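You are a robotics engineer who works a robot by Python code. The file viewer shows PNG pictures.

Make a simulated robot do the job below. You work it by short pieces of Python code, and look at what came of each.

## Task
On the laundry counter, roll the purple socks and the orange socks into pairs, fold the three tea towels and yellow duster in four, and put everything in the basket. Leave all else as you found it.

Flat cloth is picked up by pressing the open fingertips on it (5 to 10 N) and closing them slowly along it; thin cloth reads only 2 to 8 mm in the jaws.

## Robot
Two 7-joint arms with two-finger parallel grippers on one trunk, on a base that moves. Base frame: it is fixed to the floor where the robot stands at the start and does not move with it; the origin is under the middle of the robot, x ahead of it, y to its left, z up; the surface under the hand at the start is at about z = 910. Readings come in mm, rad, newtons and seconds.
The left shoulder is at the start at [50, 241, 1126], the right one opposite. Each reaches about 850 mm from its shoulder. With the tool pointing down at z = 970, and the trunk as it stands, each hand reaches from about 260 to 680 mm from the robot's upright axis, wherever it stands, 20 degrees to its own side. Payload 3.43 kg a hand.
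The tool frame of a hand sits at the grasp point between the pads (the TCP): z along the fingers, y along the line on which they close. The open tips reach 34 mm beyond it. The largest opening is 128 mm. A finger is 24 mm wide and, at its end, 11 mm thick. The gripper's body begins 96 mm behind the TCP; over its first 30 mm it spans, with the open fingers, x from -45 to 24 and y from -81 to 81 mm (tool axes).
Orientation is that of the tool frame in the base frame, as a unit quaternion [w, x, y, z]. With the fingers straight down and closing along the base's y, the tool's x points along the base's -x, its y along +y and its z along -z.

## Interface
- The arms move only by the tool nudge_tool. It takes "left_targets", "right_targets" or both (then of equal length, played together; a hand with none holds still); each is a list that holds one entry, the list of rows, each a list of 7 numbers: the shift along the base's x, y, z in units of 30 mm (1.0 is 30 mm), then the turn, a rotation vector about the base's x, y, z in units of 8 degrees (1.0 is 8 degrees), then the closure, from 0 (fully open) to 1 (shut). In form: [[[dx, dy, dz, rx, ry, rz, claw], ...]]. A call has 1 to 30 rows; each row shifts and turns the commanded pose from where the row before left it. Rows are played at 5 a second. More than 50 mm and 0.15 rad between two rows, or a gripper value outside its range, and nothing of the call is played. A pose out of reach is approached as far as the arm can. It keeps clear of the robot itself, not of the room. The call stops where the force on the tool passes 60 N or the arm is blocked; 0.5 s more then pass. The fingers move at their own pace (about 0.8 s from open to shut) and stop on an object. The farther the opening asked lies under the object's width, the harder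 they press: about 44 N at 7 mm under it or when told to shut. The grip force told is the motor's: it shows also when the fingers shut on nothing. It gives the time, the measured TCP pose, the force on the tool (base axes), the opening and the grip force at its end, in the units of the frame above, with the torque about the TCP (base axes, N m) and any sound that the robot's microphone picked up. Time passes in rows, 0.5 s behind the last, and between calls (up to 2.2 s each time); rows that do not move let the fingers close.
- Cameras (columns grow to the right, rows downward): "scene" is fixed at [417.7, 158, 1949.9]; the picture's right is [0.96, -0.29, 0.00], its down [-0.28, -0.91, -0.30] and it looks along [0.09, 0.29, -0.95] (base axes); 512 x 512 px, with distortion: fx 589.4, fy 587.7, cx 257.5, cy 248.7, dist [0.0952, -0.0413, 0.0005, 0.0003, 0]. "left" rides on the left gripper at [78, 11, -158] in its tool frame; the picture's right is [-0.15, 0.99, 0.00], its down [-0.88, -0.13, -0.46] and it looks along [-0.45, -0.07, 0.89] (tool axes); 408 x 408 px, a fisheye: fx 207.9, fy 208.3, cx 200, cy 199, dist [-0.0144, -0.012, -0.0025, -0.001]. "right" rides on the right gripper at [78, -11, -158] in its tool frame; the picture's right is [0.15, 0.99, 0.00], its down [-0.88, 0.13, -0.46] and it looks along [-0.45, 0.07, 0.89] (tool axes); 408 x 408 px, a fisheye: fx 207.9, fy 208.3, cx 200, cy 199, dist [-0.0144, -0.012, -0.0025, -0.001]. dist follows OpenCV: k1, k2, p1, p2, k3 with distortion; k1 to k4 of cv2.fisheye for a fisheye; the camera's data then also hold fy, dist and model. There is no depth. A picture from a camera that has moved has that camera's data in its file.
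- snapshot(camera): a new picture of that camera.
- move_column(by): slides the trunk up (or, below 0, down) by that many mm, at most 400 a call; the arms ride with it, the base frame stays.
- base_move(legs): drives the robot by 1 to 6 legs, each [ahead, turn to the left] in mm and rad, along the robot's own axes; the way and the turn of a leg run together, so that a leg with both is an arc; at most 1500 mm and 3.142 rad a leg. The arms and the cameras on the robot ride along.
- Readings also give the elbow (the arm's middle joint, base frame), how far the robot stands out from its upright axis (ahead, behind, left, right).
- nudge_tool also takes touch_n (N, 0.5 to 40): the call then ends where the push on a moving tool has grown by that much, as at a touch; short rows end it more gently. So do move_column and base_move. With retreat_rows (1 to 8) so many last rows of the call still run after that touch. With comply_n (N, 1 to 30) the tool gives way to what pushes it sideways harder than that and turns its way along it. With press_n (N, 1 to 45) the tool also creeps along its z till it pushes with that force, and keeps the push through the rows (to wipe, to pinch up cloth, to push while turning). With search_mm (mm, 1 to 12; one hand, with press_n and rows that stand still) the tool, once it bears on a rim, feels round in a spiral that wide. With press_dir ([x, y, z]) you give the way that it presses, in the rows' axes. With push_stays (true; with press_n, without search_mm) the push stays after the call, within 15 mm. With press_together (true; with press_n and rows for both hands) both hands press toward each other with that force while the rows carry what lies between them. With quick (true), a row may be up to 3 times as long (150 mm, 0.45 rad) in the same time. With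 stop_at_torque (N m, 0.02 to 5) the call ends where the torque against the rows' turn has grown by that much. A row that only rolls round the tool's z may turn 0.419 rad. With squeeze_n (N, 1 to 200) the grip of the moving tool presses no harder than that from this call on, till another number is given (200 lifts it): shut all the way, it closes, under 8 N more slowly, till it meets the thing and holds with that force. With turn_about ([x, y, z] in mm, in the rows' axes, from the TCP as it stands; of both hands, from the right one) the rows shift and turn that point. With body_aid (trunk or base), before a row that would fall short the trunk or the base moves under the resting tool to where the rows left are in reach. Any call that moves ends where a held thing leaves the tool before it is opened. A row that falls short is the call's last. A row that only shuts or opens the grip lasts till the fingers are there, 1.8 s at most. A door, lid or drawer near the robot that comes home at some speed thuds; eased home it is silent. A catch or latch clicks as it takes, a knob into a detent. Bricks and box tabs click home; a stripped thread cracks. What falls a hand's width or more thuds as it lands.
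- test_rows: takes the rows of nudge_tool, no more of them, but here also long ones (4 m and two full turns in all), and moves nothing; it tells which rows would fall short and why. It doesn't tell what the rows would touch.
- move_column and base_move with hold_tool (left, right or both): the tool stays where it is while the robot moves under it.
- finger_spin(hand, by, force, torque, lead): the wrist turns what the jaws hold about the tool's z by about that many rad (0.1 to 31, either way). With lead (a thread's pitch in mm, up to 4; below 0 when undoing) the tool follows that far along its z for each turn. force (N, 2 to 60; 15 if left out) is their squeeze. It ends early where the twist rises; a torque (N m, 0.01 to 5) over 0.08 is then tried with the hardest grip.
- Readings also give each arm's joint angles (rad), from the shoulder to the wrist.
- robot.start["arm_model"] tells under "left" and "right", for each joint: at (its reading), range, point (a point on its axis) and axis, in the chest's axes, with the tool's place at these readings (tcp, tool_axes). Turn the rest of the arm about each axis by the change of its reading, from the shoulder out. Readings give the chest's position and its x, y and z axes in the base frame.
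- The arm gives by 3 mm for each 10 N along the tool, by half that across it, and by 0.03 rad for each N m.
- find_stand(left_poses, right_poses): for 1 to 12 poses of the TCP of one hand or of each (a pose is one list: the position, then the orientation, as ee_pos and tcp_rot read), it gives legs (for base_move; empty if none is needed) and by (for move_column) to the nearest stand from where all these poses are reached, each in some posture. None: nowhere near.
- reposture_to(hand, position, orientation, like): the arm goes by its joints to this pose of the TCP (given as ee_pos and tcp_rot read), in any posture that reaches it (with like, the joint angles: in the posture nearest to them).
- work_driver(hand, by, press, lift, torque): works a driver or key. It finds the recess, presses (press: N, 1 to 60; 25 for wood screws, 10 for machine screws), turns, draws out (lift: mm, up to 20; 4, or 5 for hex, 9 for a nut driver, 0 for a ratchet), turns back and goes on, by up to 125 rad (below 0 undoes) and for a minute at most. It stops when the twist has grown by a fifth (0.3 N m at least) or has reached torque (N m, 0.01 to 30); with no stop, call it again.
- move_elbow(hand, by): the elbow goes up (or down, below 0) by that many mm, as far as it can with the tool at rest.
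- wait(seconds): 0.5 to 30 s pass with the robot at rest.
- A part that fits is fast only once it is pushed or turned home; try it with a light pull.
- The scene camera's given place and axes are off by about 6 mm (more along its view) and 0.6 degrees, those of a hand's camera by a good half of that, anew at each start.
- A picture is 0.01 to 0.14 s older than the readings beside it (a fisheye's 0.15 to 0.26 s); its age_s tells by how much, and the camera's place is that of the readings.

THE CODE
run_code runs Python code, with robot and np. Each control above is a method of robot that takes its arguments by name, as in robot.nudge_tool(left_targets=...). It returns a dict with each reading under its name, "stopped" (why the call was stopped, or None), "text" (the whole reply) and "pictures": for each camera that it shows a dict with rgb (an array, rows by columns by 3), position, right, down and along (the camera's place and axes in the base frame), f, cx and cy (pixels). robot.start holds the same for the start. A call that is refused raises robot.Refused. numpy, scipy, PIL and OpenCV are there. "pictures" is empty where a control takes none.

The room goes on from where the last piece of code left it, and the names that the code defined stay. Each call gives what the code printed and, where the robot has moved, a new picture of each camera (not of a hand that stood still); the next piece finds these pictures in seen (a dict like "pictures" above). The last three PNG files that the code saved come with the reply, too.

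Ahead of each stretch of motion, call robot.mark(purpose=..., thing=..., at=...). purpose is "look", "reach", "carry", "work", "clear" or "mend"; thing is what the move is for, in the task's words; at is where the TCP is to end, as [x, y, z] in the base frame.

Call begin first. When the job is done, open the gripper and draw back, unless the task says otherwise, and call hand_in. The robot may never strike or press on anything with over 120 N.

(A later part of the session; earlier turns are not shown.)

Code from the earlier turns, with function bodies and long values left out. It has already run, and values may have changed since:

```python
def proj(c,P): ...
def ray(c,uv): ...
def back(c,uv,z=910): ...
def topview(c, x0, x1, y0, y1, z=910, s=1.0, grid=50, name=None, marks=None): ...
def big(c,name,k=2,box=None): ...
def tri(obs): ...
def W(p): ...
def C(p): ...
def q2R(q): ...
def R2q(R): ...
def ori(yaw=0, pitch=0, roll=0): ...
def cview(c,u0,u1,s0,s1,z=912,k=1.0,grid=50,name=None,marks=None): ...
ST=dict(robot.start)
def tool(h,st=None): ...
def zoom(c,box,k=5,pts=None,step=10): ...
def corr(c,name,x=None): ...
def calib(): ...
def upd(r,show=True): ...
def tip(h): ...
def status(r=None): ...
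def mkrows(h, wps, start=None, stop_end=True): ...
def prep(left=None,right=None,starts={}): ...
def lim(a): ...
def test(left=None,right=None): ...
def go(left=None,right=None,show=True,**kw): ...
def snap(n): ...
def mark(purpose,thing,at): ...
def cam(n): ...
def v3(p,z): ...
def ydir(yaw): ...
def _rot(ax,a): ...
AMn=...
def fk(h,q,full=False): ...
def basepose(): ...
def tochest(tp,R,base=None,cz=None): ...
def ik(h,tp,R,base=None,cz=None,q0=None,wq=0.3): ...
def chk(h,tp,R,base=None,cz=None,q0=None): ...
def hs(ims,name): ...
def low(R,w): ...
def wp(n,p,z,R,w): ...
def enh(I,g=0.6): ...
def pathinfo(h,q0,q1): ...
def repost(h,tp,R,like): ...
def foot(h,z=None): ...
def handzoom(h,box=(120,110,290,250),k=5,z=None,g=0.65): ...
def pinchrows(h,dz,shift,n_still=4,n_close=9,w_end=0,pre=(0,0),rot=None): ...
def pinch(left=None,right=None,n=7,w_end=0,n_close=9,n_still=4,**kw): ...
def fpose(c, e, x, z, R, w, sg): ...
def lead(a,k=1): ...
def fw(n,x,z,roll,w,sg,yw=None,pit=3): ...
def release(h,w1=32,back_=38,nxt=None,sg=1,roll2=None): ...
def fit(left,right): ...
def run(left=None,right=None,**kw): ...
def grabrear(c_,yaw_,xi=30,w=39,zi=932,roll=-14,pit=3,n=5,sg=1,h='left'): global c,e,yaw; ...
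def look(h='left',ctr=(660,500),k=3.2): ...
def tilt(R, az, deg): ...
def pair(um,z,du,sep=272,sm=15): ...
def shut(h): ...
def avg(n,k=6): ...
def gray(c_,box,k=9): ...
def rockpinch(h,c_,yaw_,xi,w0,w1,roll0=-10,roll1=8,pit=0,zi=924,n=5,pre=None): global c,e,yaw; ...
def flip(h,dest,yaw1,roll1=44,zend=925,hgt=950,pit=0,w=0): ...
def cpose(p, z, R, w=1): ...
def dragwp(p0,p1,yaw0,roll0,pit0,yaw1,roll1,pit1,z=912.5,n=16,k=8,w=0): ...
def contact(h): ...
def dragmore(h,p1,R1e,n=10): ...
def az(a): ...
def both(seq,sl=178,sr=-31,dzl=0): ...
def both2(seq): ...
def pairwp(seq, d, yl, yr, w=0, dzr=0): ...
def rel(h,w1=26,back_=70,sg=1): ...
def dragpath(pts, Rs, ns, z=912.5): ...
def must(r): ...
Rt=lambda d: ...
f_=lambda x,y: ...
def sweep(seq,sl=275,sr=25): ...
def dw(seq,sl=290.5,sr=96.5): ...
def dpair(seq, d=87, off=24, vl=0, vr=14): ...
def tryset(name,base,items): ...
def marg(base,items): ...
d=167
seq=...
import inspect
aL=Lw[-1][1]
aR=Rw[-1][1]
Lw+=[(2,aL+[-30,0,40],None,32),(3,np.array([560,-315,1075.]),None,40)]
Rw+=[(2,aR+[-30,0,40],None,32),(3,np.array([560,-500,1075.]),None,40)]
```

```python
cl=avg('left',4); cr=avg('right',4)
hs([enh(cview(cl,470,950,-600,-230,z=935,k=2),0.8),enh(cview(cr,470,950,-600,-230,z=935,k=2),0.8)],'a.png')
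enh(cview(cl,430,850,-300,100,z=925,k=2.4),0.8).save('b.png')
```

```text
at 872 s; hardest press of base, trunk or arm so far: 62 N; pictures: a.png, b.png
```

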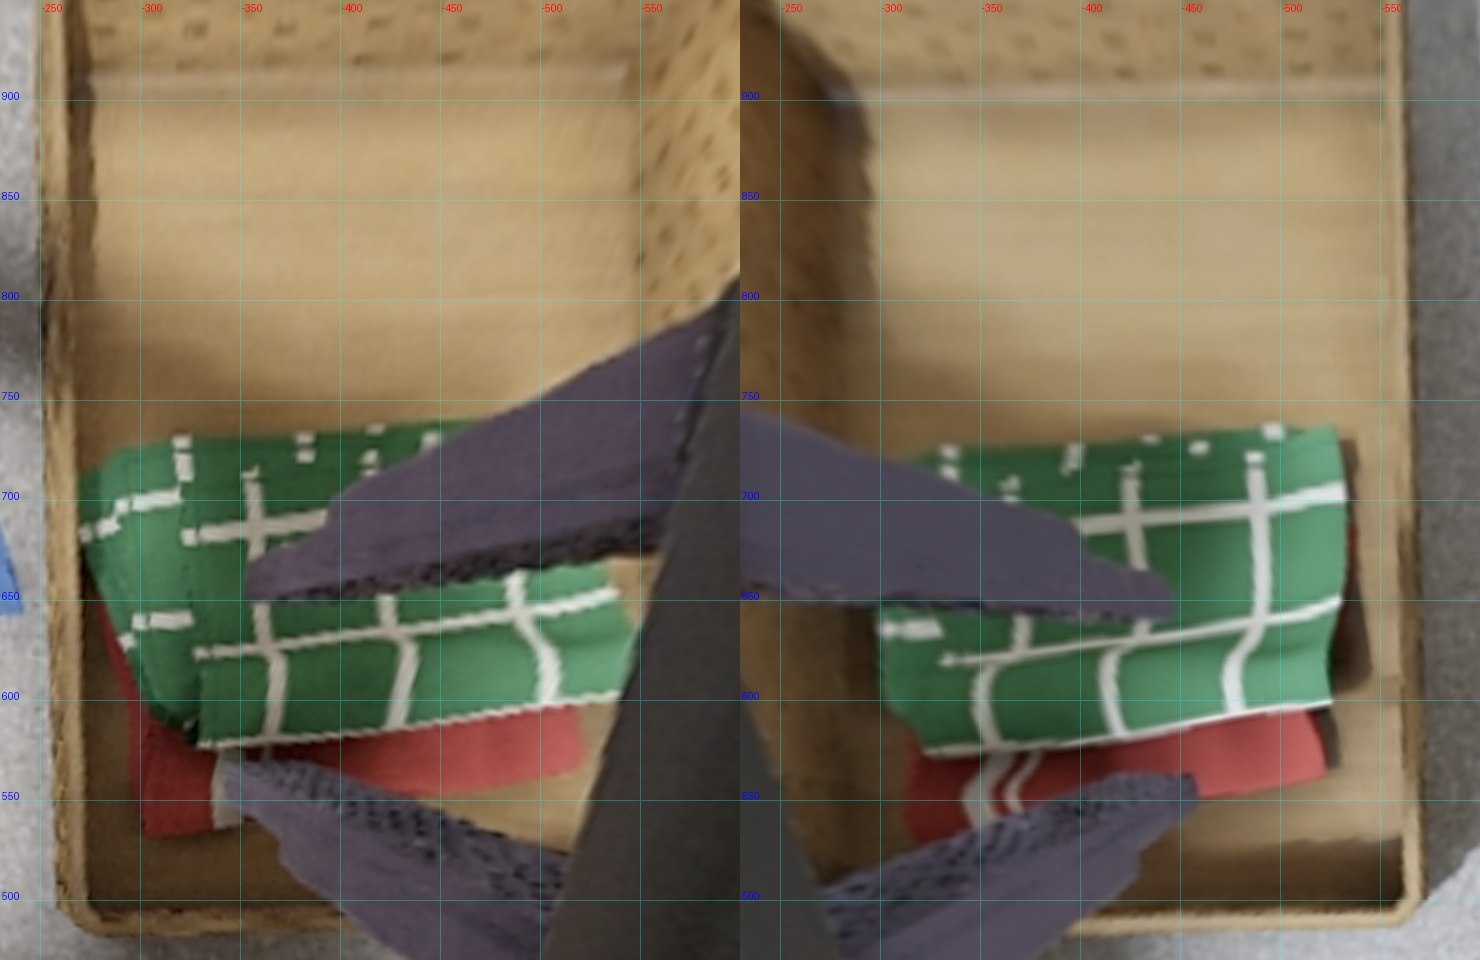

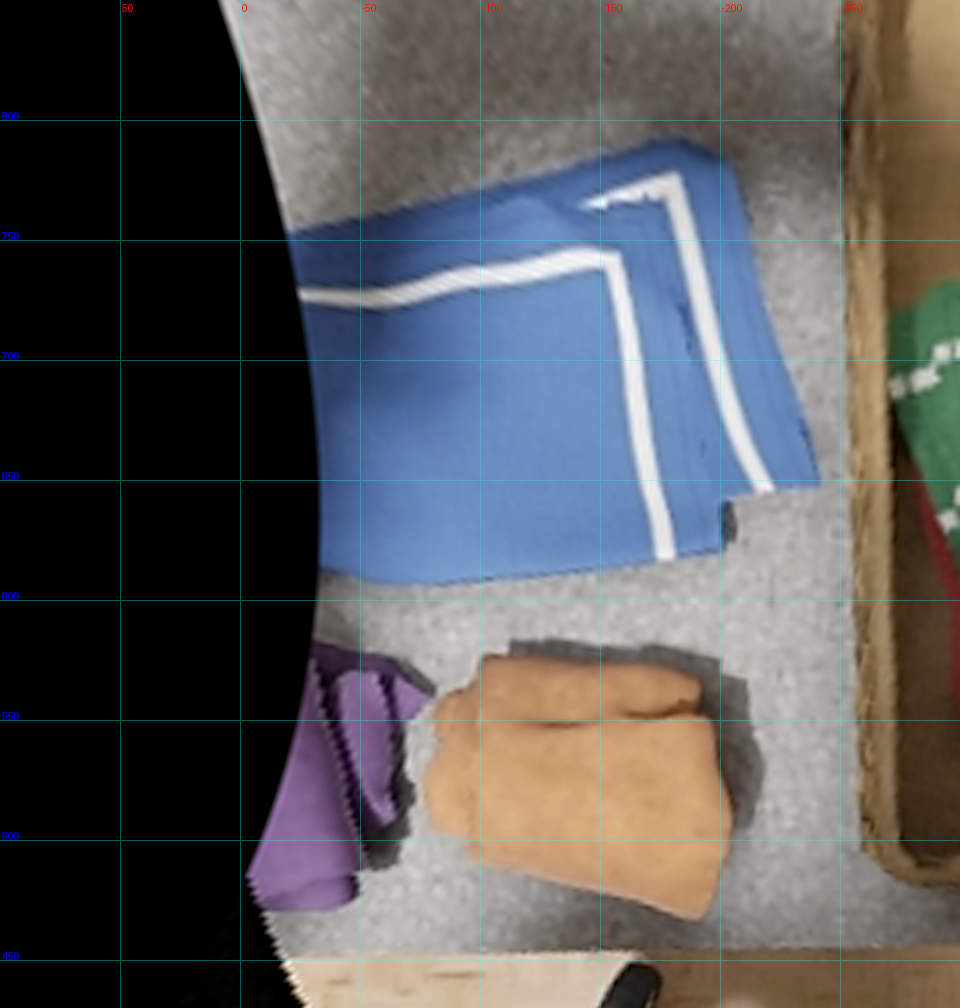

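```python
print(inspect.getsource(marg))
for p in (0,10,20,25):
    q=chk('left',(523,-148,914),ori(-100,p)); print('   marg',marg('left',q))
for tp in [(850,-460,925),(830,-460,925),(850,-460,1040),(850,-340,925)]:
  for y,p in ((-25,15),(-25,25),(-25,32),(-10,25),(-40,25)):
    q,e=ik('left',tp,ori(y,p)); print(tp,y,p,q.round(2),round(e,1))
print(AMn['left']['rng'])
```

```text
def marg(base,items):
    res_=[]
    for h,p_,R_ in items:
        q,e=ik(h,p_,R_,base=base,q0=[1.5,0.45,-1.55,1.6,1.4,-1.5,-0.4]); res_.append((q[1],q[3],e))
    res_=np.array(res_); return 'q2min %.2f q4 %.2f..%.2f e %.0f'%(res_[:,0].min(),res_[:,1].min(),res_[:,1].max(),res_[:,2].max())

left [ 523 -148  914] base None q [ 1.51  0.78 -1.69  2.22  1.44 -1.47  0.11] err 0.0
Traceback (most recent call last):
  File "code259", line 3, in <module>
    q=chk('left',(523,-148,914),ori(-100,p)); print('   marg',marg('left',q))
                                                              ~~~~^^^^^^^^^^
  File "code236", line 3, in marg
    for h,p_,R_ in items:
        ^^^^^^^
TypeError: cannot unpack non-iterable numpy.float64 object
at 872 s; hardest press of base, trunk or arm so far: 62 N; pictures: none, as the robot has not moved
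```

```python
for p in (0,10,20,25):
    q=chk('left',(523,-148,914),ori(-100,p))
for tp in [(850,-460,925),(830,-460,925),(850,-460,1040),(850,-340,925)]:
  for y,p in ((-25,15),(-25,25),(-25,32),(-10,25),(-40,25),(-40,35)):
    q,e=ik('left',tp,ori(y,p)); print(tp,y,p,q.round(2),round(e,1))
print(AMn['left']['rng'])
for p in (0,10,15,20,25):
    q=chk('left',(527,-18,914),ori(0,p))
```

```text
left [ 523 -148  914] base None q [ 1.51  0.78 -1.69  2.22  1.44 -1.47  0.11] err 0.0
left [ 523 -148  914] base None q [ 1.47  0.96 -1.67  2.29  1.41 -1.3   0.  ] err 0.0
left [ 523 -148  914] base None q [ 1.44  1.13 -1.68  2.33  1.41 -1.1  -0.14] err 0.0
left [ 523 -148  914] base None q [ 1.42  1.21 -1.7   2.34  1.44 -0.99 -0.23] err 0.0
(850, -460, 925) -25 15 [ 1.47 -0.3  -1.47  0.13  1.31 -1.13  0.42] 63.5
(850, -460, 925) -25 25 [ 1.44 -0.32 -1.41  0.13  1.15 -1.02  0.48] 31.8
(850, -460, 925) -25 32 [ 1.43 -0.34 -1.54  0.14  1.19 -0.93  0.54] 11.2
(850, -460, 925) -10 25 [ 1.45 -0.36 -1.48  0.13  1.11 -1.07  0.8 ] 43.2
(850, -460, 925) -40 25 [ 1.45 -0.28 -1.49  0.13  1.38 -0.99  0.13] 27.0
(850, -460, 925) -40 35 [ 1.42 -0.15 -1.57  0.39  1.3  -0.85  0.33] 0.1
(830, -460, 925) -25 15 [ 1.47 -0.32 -1.46  0.13  1.3  -1.16  0.44] 51.9
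(830, -460, 925) -25 25 [ 1.45 -0.34 -1.49  0.13  1.23 -1.05  0.51] 20.2
(830, -460, 925) -25 32 [ 1.43 -0.31 -1.58  0.24  1.19 -0.98  0.63] 0.5
(830, -460, 925) -10 25 [ 1.45 -0.38 -1.53  0.14  1.15 -1.1   0.83] 32.2
(830, -460, 925) -40 25 [ 1.45 -0.3  -1.5   0.13  1.38 -1.01  0.16] 14.9
(830, -460, 925) -40 35 [ 1.42 -0.05 -1.58  0.64  1.19 -0.9   0.52] 0.0
(850, -460, 1040) -25 15 [ 1.66 -0.3  -1.43  0.13  1.36 -1.3   0.4 ] 63.8
(850, -460, 1040) -25 25 [ 1.64 -0.32 -1.42  0.13  1.26 -1.2   0.44] 30.2
(850, -460, 1040) -25 32 [ 1.63 -0.34 -1.55  0.14  1.32 -1.11  0.49] 7.6
(850, -460, 1040) -10 25 [ 1.64 -0.36 -1.48  0.13  1.22 -1.24  0.75] 41.5
(850, -460, 1040) -40 25 [ 1.64 -0.28 -1.42  0.13  1.4  -1.17  0.12] 25.5
(850, -460, 1040) -40 35 [ 1.62 -0.1  -1.57  0.51  1.39 -1.03  0.36] 0.1
(850, -340, 925) -25 15 [ 1.49 -0.15 -1.56  0.15  1.46 -1.24  0.28] 1.3
(850, -340, 925) -25 25 [ 1.47  0.18 -1.59  0.86  1.23 -1.13  0.72] 0.0
(850, -340, 925) -25 32 [ 1.43  0.28 -1.59  1.07  1.05 -1.07  0.9 ] 0.0
(850, -340, 925) -10 25 [ 1.48  0.08 -1.63  0.76  1.19 -1.2   0.99] 0.0
(850, -340, 925) -40 25 [ 1.45  0.24 -1.55  0.87  1.32 -1.08  0.38] 0.0
(850, -340, 925) -40 35 [ 1.39  0.39 -1.54  1.16  1.1  -0.94  0.6 ] 0.0
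[[-1.15192  2.96706]
 [-0.40143  2.56563]
 [-2.56563  2.56563]
 [ 0.03491  2.51327]
 [-2.86234  2.86234]
 [-2.00713  2.00713]
 [-3.00197  3.00197]]
left [527 -18 914] base None q [ 1.51  1.3  -1.72  2.43  1.4  -1.45  1.54] err 0.0
left [527 -18 914] base None q [ 2.22  1.07 -2.55  2.49  1.29 -1.14  1.77] err 20.9
left [527 -18 914] base None q [ 2.18  1.   -2.55  2.49  1.21 -1.13  1.87] err 37.1
left [527 -18 914] base None q [ 2.14  0.91 -2.55  2.49  1.11 -1.14  2.01] err 52.3
left [527 -18 914] base None q [ 2.08  0.78 -2.55  2.49  1.   -1.17  2.19] err 65.7
at 872 s; hardest press of base, trunk or arm so far: 62 N; pictures: none, as the robot has not moved
```

```python
for hd in (3,10):
    b=(152,-155,hd); print('hd',hd)
    for tp,y,p in [((523,-148,914),80,0),((523,-148,914),80,15),((850,-470,925),-5,15),((850,-470,925),-5,20),((850,-470,1040),-5,15),((850,-345,925),0,15),((850,-345,925),0,20),((850,-345,1040),0,15),((527,-18,914),10,0),((527,-18,914),10,12),((527,-18,914),20,12)]:
        q,e=ik('right',tp,ori(y,p),base=b); print(tp,y,p,q.round(2),round(e,1))
    for tp,y,p in [((527,-18,914),10,0),((527,-18,914),10,12)]:
        q,e=ik('left',tp,ori(y,p),base=b); print('L',tp,y,p,q.round(2),round(e,1))
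```

```text
hd 3
(523, -148, 914) 80 0 [ 1.43  0.3  -1.58  1.86  1.43 -1.56  0.22] 0.0
(523, -148, 914) 80 15 [ 1.31  0.52 -1.49  2.06  1.3  -1.37  0.18] 0.0
(850, -470, 925) -5 15 [ 1.44  0.59 -1.44  0.85  1.35 -1.29  0.41] 0.0
(850, -470, 925) -5 20 [ 1.4   0.68 -1.42  1.03  1.26 -1.23  0.52] 0.0
(850, -470, 1040) -5 15 [ 1.64  0.58 -1.43  0.83  1.39 -1.49  0.38] 0.0
(850, -345, 925) 0 15 [ 1.44  0.4  -1.45  0.88  1.3  -1.32  0.55] 0.0
(850, -345, 925) 0 20 [ 1.4   0.48 -1.42  1.05  1.19 -1.28  0.65] 0.0
(850, -345, 1040) 0 15 [ 1.64  0.38 -1.44  0.86  1.38 -1.5   0.52] 0.0
(527, -18, 914) 10 0 [ 1.42 -0.13 -1.57  1.41  1.42 -1.57  1.41] 0.0
(527, -18, 914) 10 12 [ 1.37 -0.1  -1.56  1.62  1.16 -1.61  1.59] 0.0
(527, -18, 914) 20 12 [ 1.37 -0.07 -1.56  1.65  1.17 -1.58  1.41] 0.0
L (527, -18, 914) 10 0 [ 1.45  0.63 -1.6   2.02  1.44 -1.53  1.52] 0.0
L (527, -18, 914) 10 12 [ 1.36  0.64 -1.56  2.21  1.16 -1.61  1.68] 0.0
hd 10
(523, -148, 914) 80 0 [ 1.42  0.44 -1.58  1.98  1.42 -1.56  0.31] 0.0
(523, -148, 914) 80 15 [ 1.3   0.68 -1.48  2.17  1.28 -1.37  0.26] 0.0
(850, -470, 925) -5 15 [ 1.41  0.84 -1.44  1.07  1.35 -1.3   0.5 ] 0.0
(850, -470, 925) -5 20 [ 1.37  0.92 -1.42  1.22  1.27 -1.23  0.59] 0.0
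(850, -470, 1040) -5 15 [ 1.62  0.83 -1.41  1.05  1.38 -1.52  0.47] 0.0
(850, -345, 925) 0 15 [ 1.41  0.64 -1.43  1.1   1.28 -1.34  0.65] 0.0
(850, -345, 925) 0 20 [ 1.36  0.7  -1.39  1.25  1.18 -1.3   0.74] 0.0
(850, -345, 1040) 0 15 [ 1.62  0.63 -1.42  1.09  1.37 -1.54  0.62] 0.0
(527, -18, 914) 10 0 [ 1.42  0.02 -1.56  1.54  1.42 -1.57  1.52] 0.0
(527, -18, 914) 10 12 [ 1.34  0.03 -1.53  1.73  1.14 -1.67  1.67] 0.0
(527, -18, 914) 20 12 [ 1.22  0.05 -1.42  1.76  1.04 -1.73  1.44] 0.0
L (527, -18, 914) 10 0 [ 1.45  0.47 -1.59  1.9   1.44 -1.54  1.44] 0.0
L (527, -18, 914) 10 12 [ 1.37  0.49 -1.56  2.1   1.17 -1.6   1.6 ] 0.0
at 872 s; hardest press of base, trunk or arm so far: 62 N; pictures: none, as the robot has not moved
```

```python
mark('reach','orange socks',(523,-150,1000))
must(upd(robot.base_move(legs=[[0,np.radians(35)]])))
print(basepose())
Lw=[(9,np.array([590,170,1075.]),tilt(ori(-75),0,10),40)]
Rw=[(5,np.array([585,-175,1050.]),tilt(ori(90,8),0,8),100),(4,np.array([523,-155,1000.]),ori(81,15),126)]
must(run(left=Lw,right=Rw,ld=1))
cr=avg('right',4); cs=avg('scene',4)
hs([enh(cview(cr,430,680,-260,60,z=925,k=3,marks=[C(p)[:2] for p in foot('right',925)]),0.8),enh(cview(cs,430,680,-260,60,z=925,k=3),0.8)],'a.png')
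```

```text
| hardest press of base, trunk or arm so far: 62 N
  | stops so far: 3
left tip [ 576.8  -48.2 1074.2] yaw/roll/pitch [-54.6  19.6  -0.2] w 40.8 F [-0.7  0.   0.2] g 0.1 q [ 1.82  0.18 -1.51  1.78  1.51 -1.77  0.4 ]
right tip [ 683.6 -199.8 1075.4] yaw/roll/pitch [125.6 -20.    0.2] w 39.8 F [ 0.3  1.1 -0.7] g 0.1 q [ 1.68  0.79 -1.4   1.88  1.5  -1.52 -0.88]
t 874.2 base [ 150. -158.] 12.1 chest z 1232.3
(np.float64(149.56975353537183), np.float64(-157.635461833206), np.float64(12.090199143772178))
  | left joints allow a turn about the tool's z of: [2.269, -3.491]
  | right joints allow a turn about the tool's z of: [2.618, -3.142]
  | hardest press of base, trunk or arm so far: 62 N
  | stops so far: 3
left tip [ 589.6  170.8 1077.3] yaw/roll/pitch [-74.7   9.9   2.7] w 40.8 F [-0.2  2.  -0.7] g 0.0 q [ 1.75  0.85 -1.45  1.77  1.62 -1.66 -0.59]
right tip [ 522.8 -154.2 1002.9] yaw/roll/pitch [80.8 -0.1 15.1] w 126.1 F [1.5 0.1 1.3] g 0.0 q [ 1.54  0.75 -1.42  2.23  1.56 -1.44  0.29]
t 876.6 base [ 150. -158.] 12.1 chest z 1232.3
at 877 s; hardest press of base, trunk or arm so far: 62 N; pictures: scene, right, left, a.png
```

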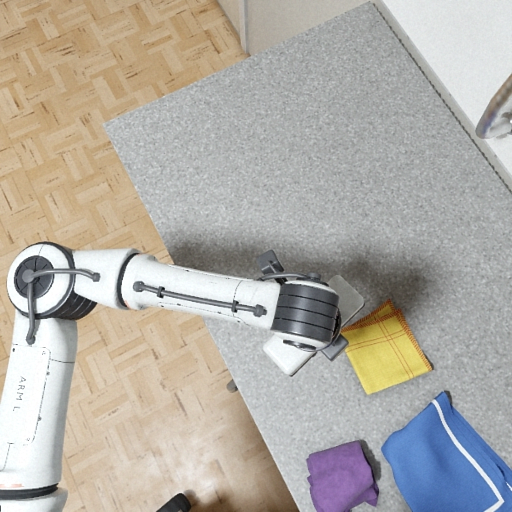

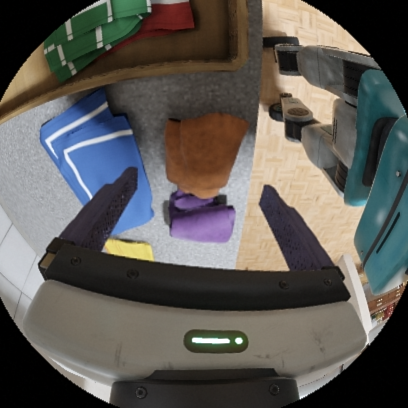

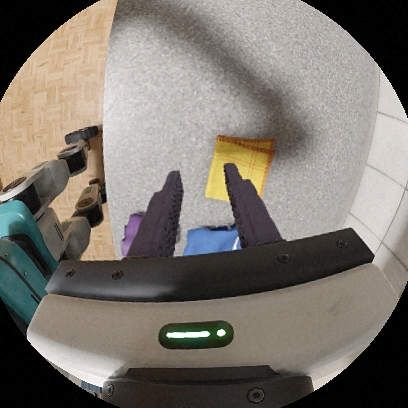

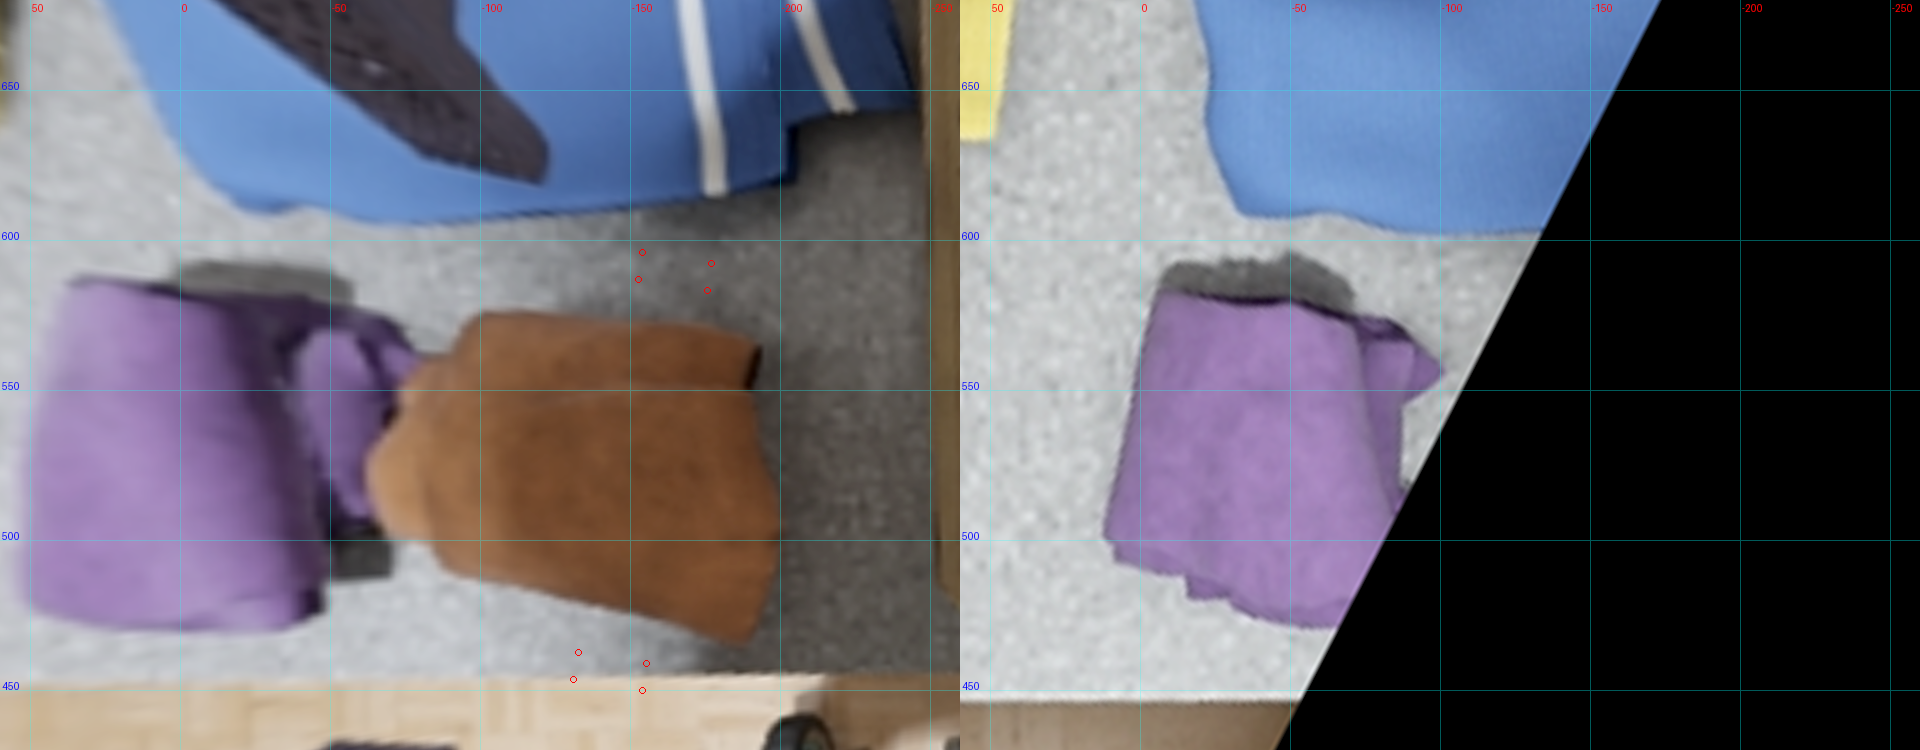

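```python
cr=avg('right',6)
enh(zoom(cr,(150,95,265,255),7,step=1000),0.6).save('a.png')
print(contact('right'))
```

```text
(array([ 520.99167902, -165.67122712]), np.float64(999.7350479435078))
at 877 s; hardest press of base, trunk or arm so far: 62 N; pictures: a.png
```

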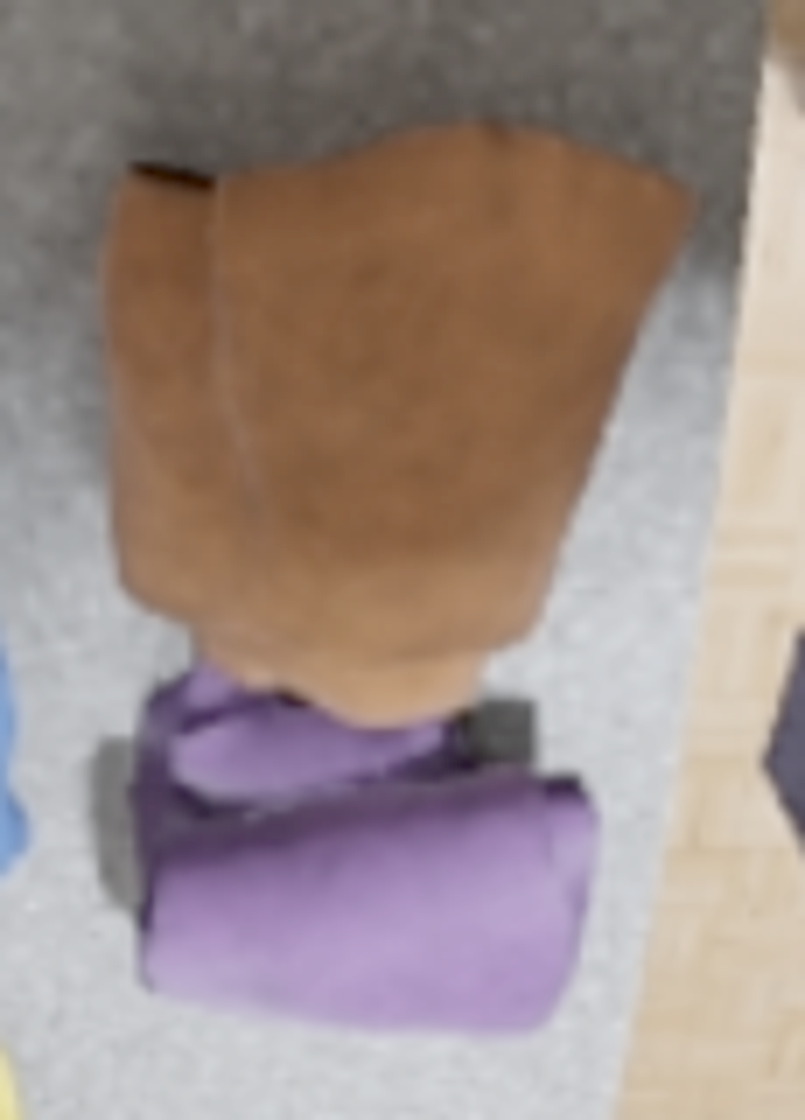

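```python
mark('reach','orange socks',(524,-143,916))
must(run(right=[(3,np.array([524,-145,945.]),None,124),(3,np.array([524,-143,916.3]),None,124),(1,np.array([524,-143,916.3]),None,124),(8,np.array([524,-143,916.0]),None,44),(2,np.array([524,-143,916.0]),None,44)]))
cr=avg('right',4)
enh(zoom(cr,(120,110,290,270),5,step=1000),0.6).save('a.png')
```

```text
| right joints allow a turn about the tool's z of: [2.793, -3.316]
  | hardest press of base, trunk or arm so far: 62 N
  | stops so far: 3
left tip [ 589.5  170.6 1077.3] yaw/roll/pitch [-74.5  10.    2.6] w 40.8 F [-0.   1.9 -0.6] g 0.1 q [ 1.75  0.85 -1.45  1.77  1.62 -1.66 -0.59]
right tip [ 524.2 -143.6  916.3] yaw/roll/pitch [80.9 -0.1 15. ] w 41.3 F [-0.7  0.3 -0.7] g 1.0 q [ 1.38  0.72 -1.57  2.19  1.31 -1.3   0.29]
t 896.5 base [ 150. -158.] 12.1 chest z 1232.2
at 897 s; hardest press of base, trunk or arm so far: 62 N; pictures: scene, right, a.png
```

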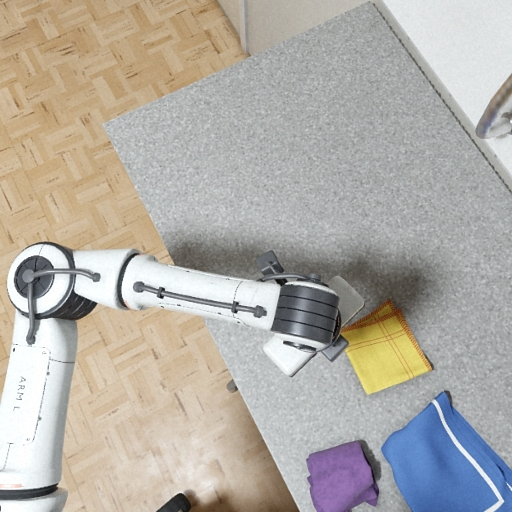

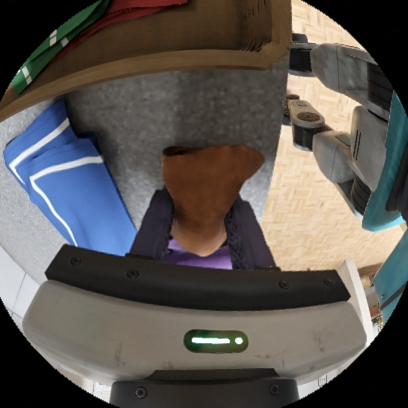

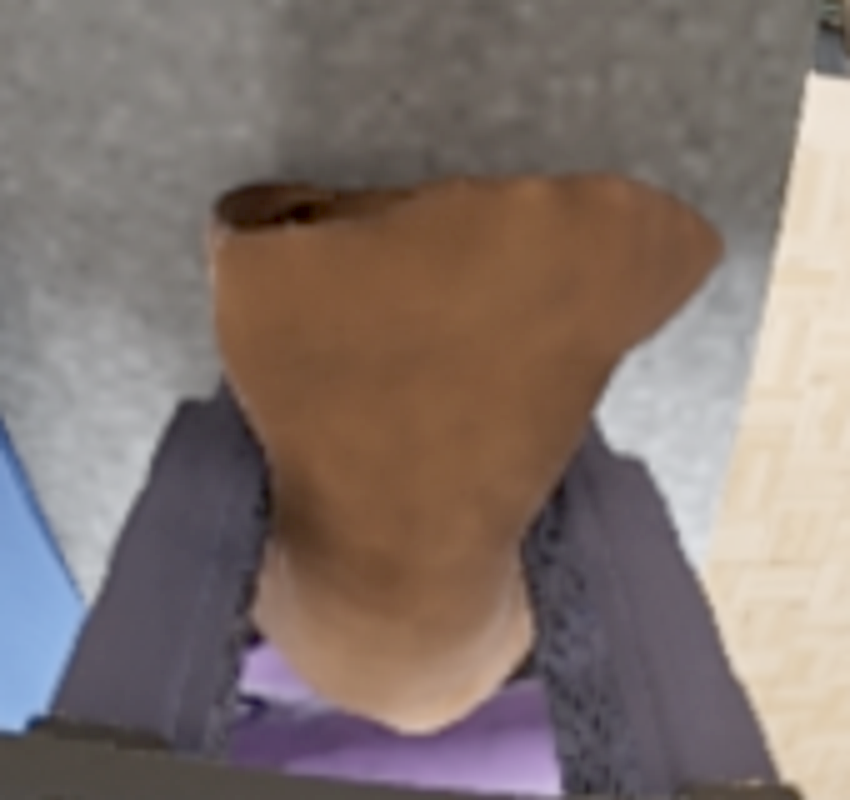

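```python
mark('carry','orange socks',(850,-475,925))
must(run(right=[(3,np.array([524,-143,916.3]),None,35),(3,np.array([526,-146,950.]),None,35),(3,np.array([535,-155,1010.]),None,35)]))
cr=avg('right',4); cl=avg('left',4)
hs([enh(zoom(cr,(120,110,290,270),5,step=1000),0.6),enh(zoom(cl,(60,150,230,310),5,step=1000),0.6)],'a.png')
```

```text
| right joints allow a turn about the tool's z of: [2.793, -3.142]
  | hardest press of base, trunk or arm so far: 62 N
  | stops so far: 3
left tip [ 589.6  170.6 1077.2] yaw/roll/pitch [-74.5  10.    2.6] w 40.8 F [-0.1  1.9 -0.5] g 0.1 q [ 1.75  0.85 -1.45  1.77  1.62 -1.66 -0.59]
right tip [ 534.5 -154.5 1009.6] yaw/roll/pitch [80.9 -0.1 15.1] w 34.6 F [ 0.   0.1 -1. ] g 0.3 q [ 1.54  0.75 -1.4   2.19  1.58 -1.45  0.24]
t 904.0 base [ 150. -158.] 12.1 chest z 1232.2
at 905 s; hardest press of base, trunk or arm so far: 62 N; pictures: scene, right, a.png
```

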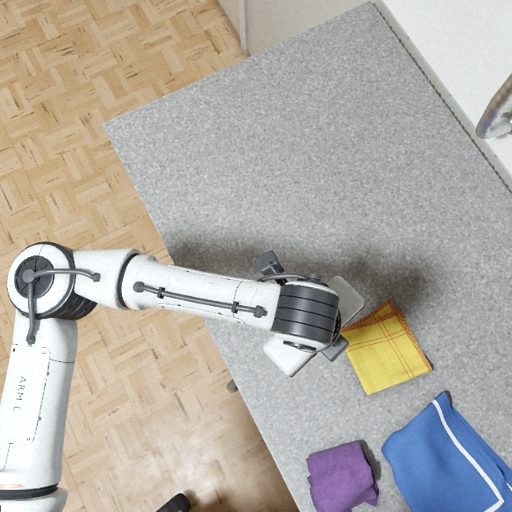

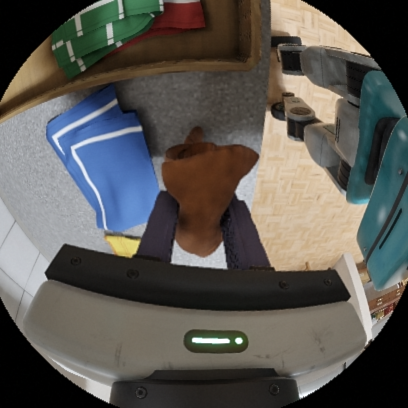

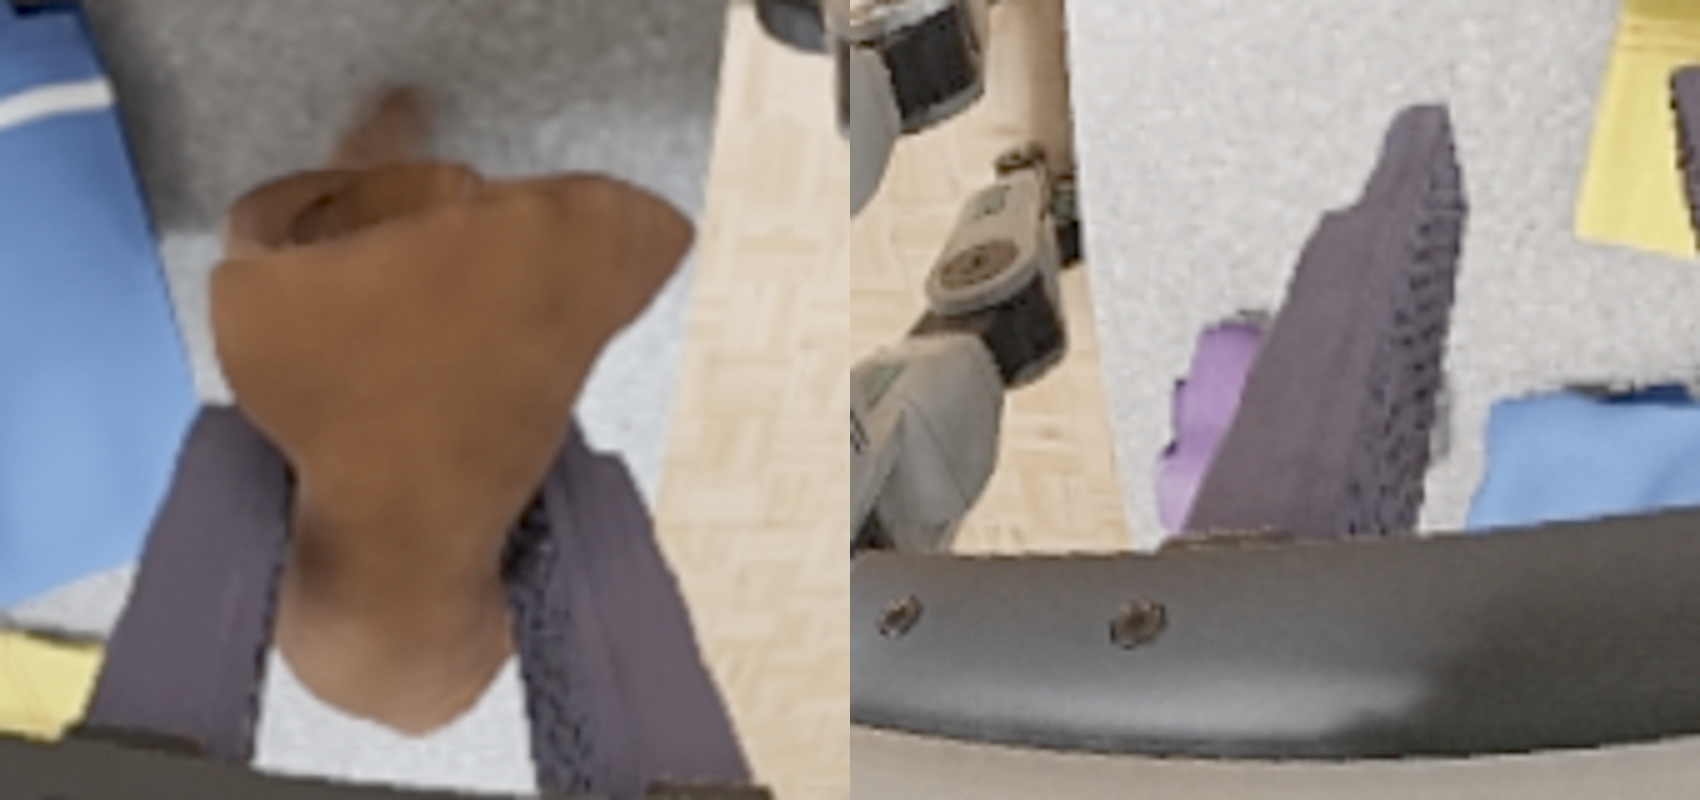

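```python
cr=avg('right',4)
enh(zoom(cr,(140,105,270,200),9,step=10),0.6).save('a.png')
print(C(cr['position']))
for uv in [(198,128),(186,140),(205,141)]:
    print(uv,[np.round(C(back(cr,uv,z))[:2]) for z in (915,935,955,975,995)])
```

```text
[ 526.14948483 -279.42793277 1174.5       ]
(198, 128) [array([[ 541., -172.,  915.]]), array([[ 540., -180.,  935.]]), array([[ 539., -189.,  955.]]), array([[ 537., -197.,  975.]]), array([[ 536., -205.,  995.]])]
(186, 140) [array([[ 558., -154.,  915.]]), array([[ 555., -164.,  935.]]), array([[ 553., -173.,  955.]]), array([[ 550., -183.,  975.]]), array([[ 548., -193.,  995.]])]
(205, 141) [array([[ 532., -153.,  915.]]), array([[ 531., -162.,  935.]]), array([[ 531., -172.,  955.]]), array([[ 530., -182.,  975.]]), array([[ 530., -192.,  995.]])]
at 906 s; hardest press of base, trunk or arm so far: 62 N; pictures: a.png
```

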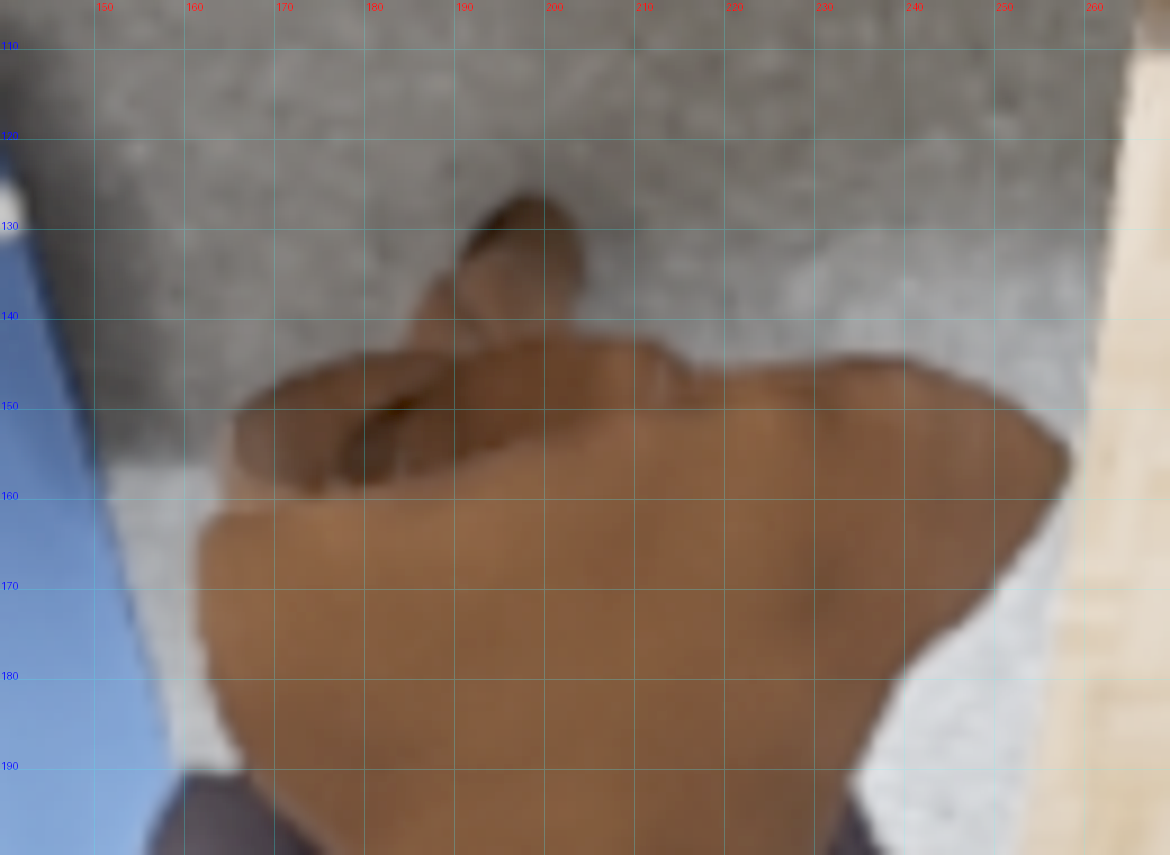

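```python
Rw=[(4,np.array([560,-185,1085.]),ori(70,15),31),(5,np.array([650,-325,1085.]),ori(40,15),31),(4,np.array([770,-385,1048.]),ori(12,16),31),(3,np.array([843,-398,1020.]),ori(0,16),31)]
must(run(right=Rw,ld=1))
cr=avg('right',4)
hs([enh(zoom(cr,(120,100,290,270),5,step=1000),0.7),enh(cview(cr,650,950,-600,-230,z=917,k=2.6),0.8)],'a.png')
```

```text
| right joints allow a turn about the tool's z of: [2.443, -3.491]
  | hardest press of base, trunk or arm so far: 62 N
  | stops so far: 3
left tip [ 589.6  170.6 1077.2] yaw/roll/pitch [-74.5  10.    2.6] w 40.8 F [ 0.3  1.9 -0.9] g 0.1 q [ 1.75  0.85 -1.45  1.77  1.62 -1.66 -0.59]
right tip [ 842.9 -398.1 1019.1] yaw/roll/pitch [-0.1  0.  15.6] w 29.9 F [-2.1  0.8 -0.4] g 1.1 q [ 1.59  0.85 -1.45  1.23  1.39 -1.48  0.6 ]
t 909.7 base [ 150. -158.] 12.1 chest z 1232.3
at 910 s; hardest press of base, trunk or arm so far: 62 N; pictures: scene, right, a.png
```

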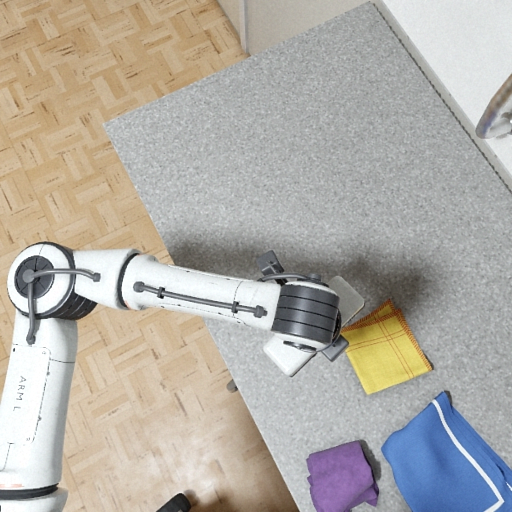

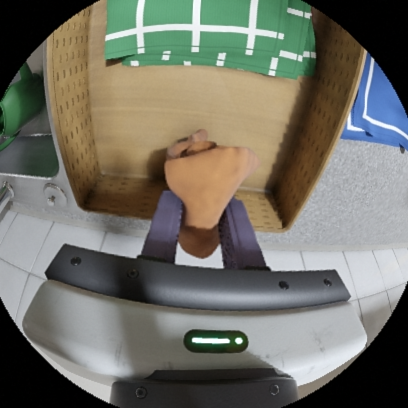

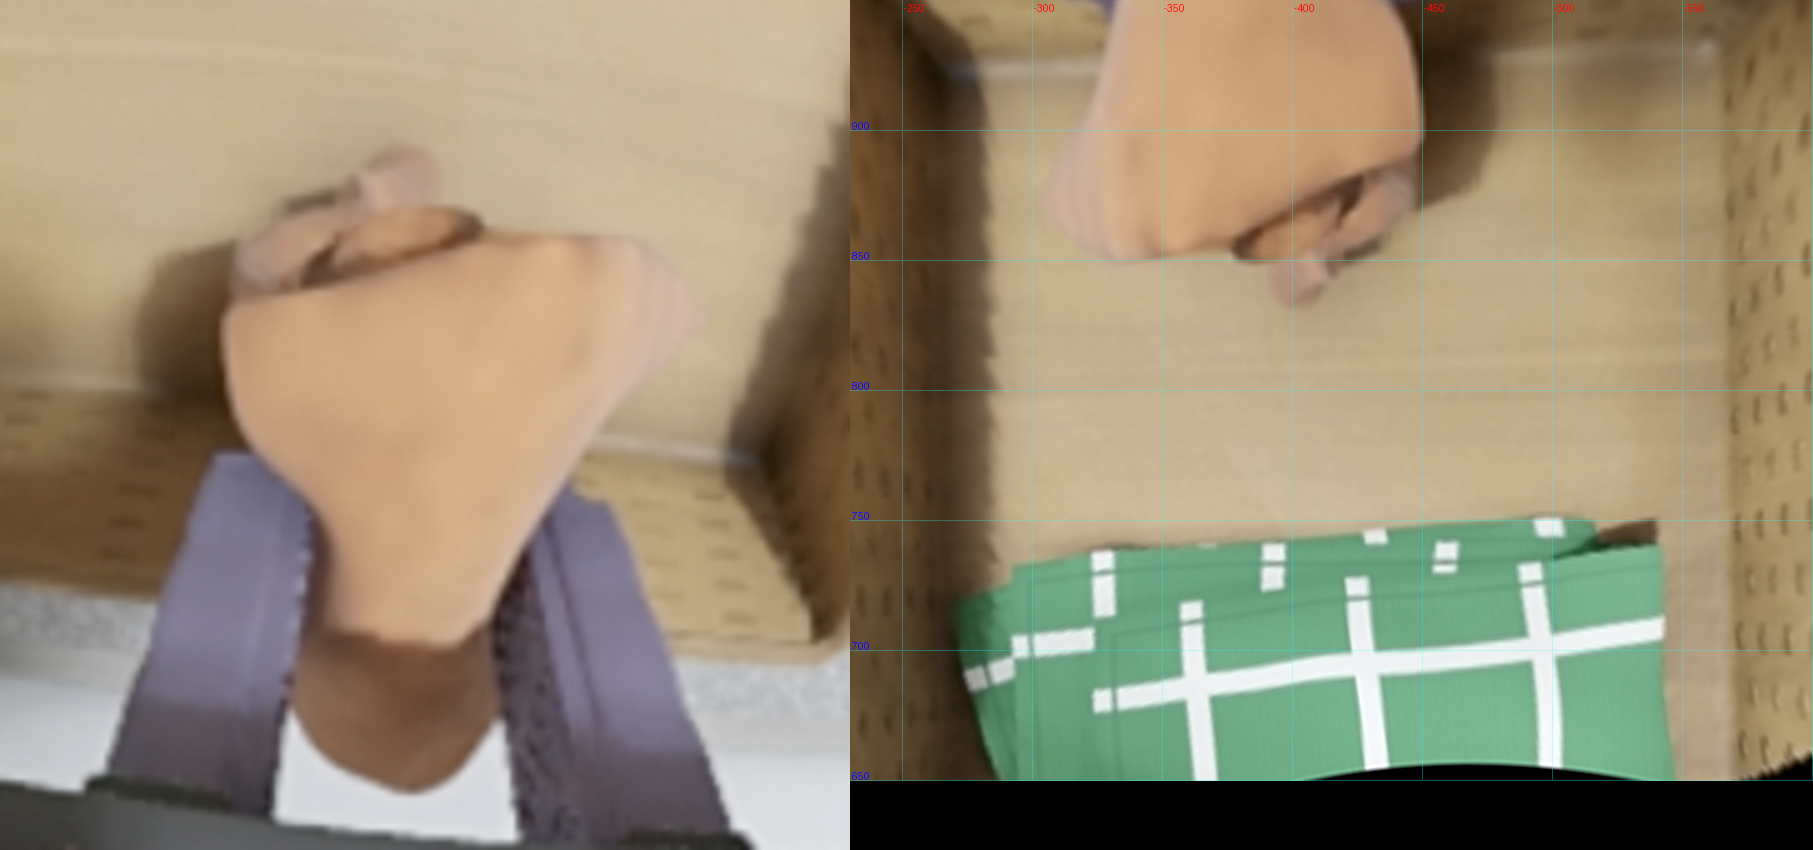

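```python
Rw=[(4,np.array([848,-408,968.]),ori(0,16),31),(3,np.array([850,-432,945.]),None,31),(3,np.array([850,-458,931.]),None,31),(3,np.array([850,-478,923.]),None,31),(1,np.array([850,-478,923.]),None,31)]
must(run(right=Rw,show=False))
print(ST['right_force'] if 'right_force' in ST else [k for k in ST.keys()])
status()
cr=avg('right',4)
hs([enh(zoom(cr,(120,100,290,270),5,step=1000),0.7),enh(cview(cr,650,950,-600,-230,z=917,k=2.6),0.8)],'a.png')
```

```text
['stopped', 'text', 'clock', 'left_ee_pos', 'left_tcp_rot', 'left_wrist_force', 'left_moment', 'left_grip_width', 'left_gripper_force', 'left_joint angles', 'left_elbow', 'right_ee_pos', 'right_tcp_rot', 'right_wrist_force', 'right_moment', 'right_grip_width', 'right_gripper_force', 'right_joint angles', 'right_elbow', 'trunk travel left (down, up)', 'robot x, y, heading', 'stands out', 'chest position', 'chest axes', 'pictures', 'arm_model', 'stops so far', 'stopped in leg 2', 'stopped in leg 3', "left joints allow a turn about the tool's z of", "right joints allow a turn about the tool's z of", 'the right upper arm leant on something, up to 62 N', 'hardest press of base, trunk or arm so far', 'stopped in row 13 (right hand)', 'the right upper arm leant on something, up to 14 N', 'left_mean force', 'right_mean force', 'stopped in row 15 (right hand)', 'stopped in row 14 (right hand)', 'right hand out of reach, approached as far as the arm can', 'stopped in row 16 (right hand)', 'stopped in row 15 (left hand)']
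left tip [ 589.4  170.6 1077.3] yaw/roll/pitch [-74.5  10.    2.6] w 40.8 F [ 0.1  2.1 -0.7] g 0.1 q [ 1.75  0.85 -1.45  1.77  1.62 -1.66 -0.59]
right tip [ 849.9 -477.5  924.6] yaw/roll/pitch [-0.1  0.3 16.4] w 29.9 F [-0.5  2.   0. ] g 1.0 q [ 1.42  0.97 -1.48  1.15  1.4  -1.24  0.42]
t 913.7 base [ 150. -158.] 12.1 chest z 1232.3
at 914 s; hardest press of base, trunk or arm so far: 62 N; pictures: scene, right, a.png
```

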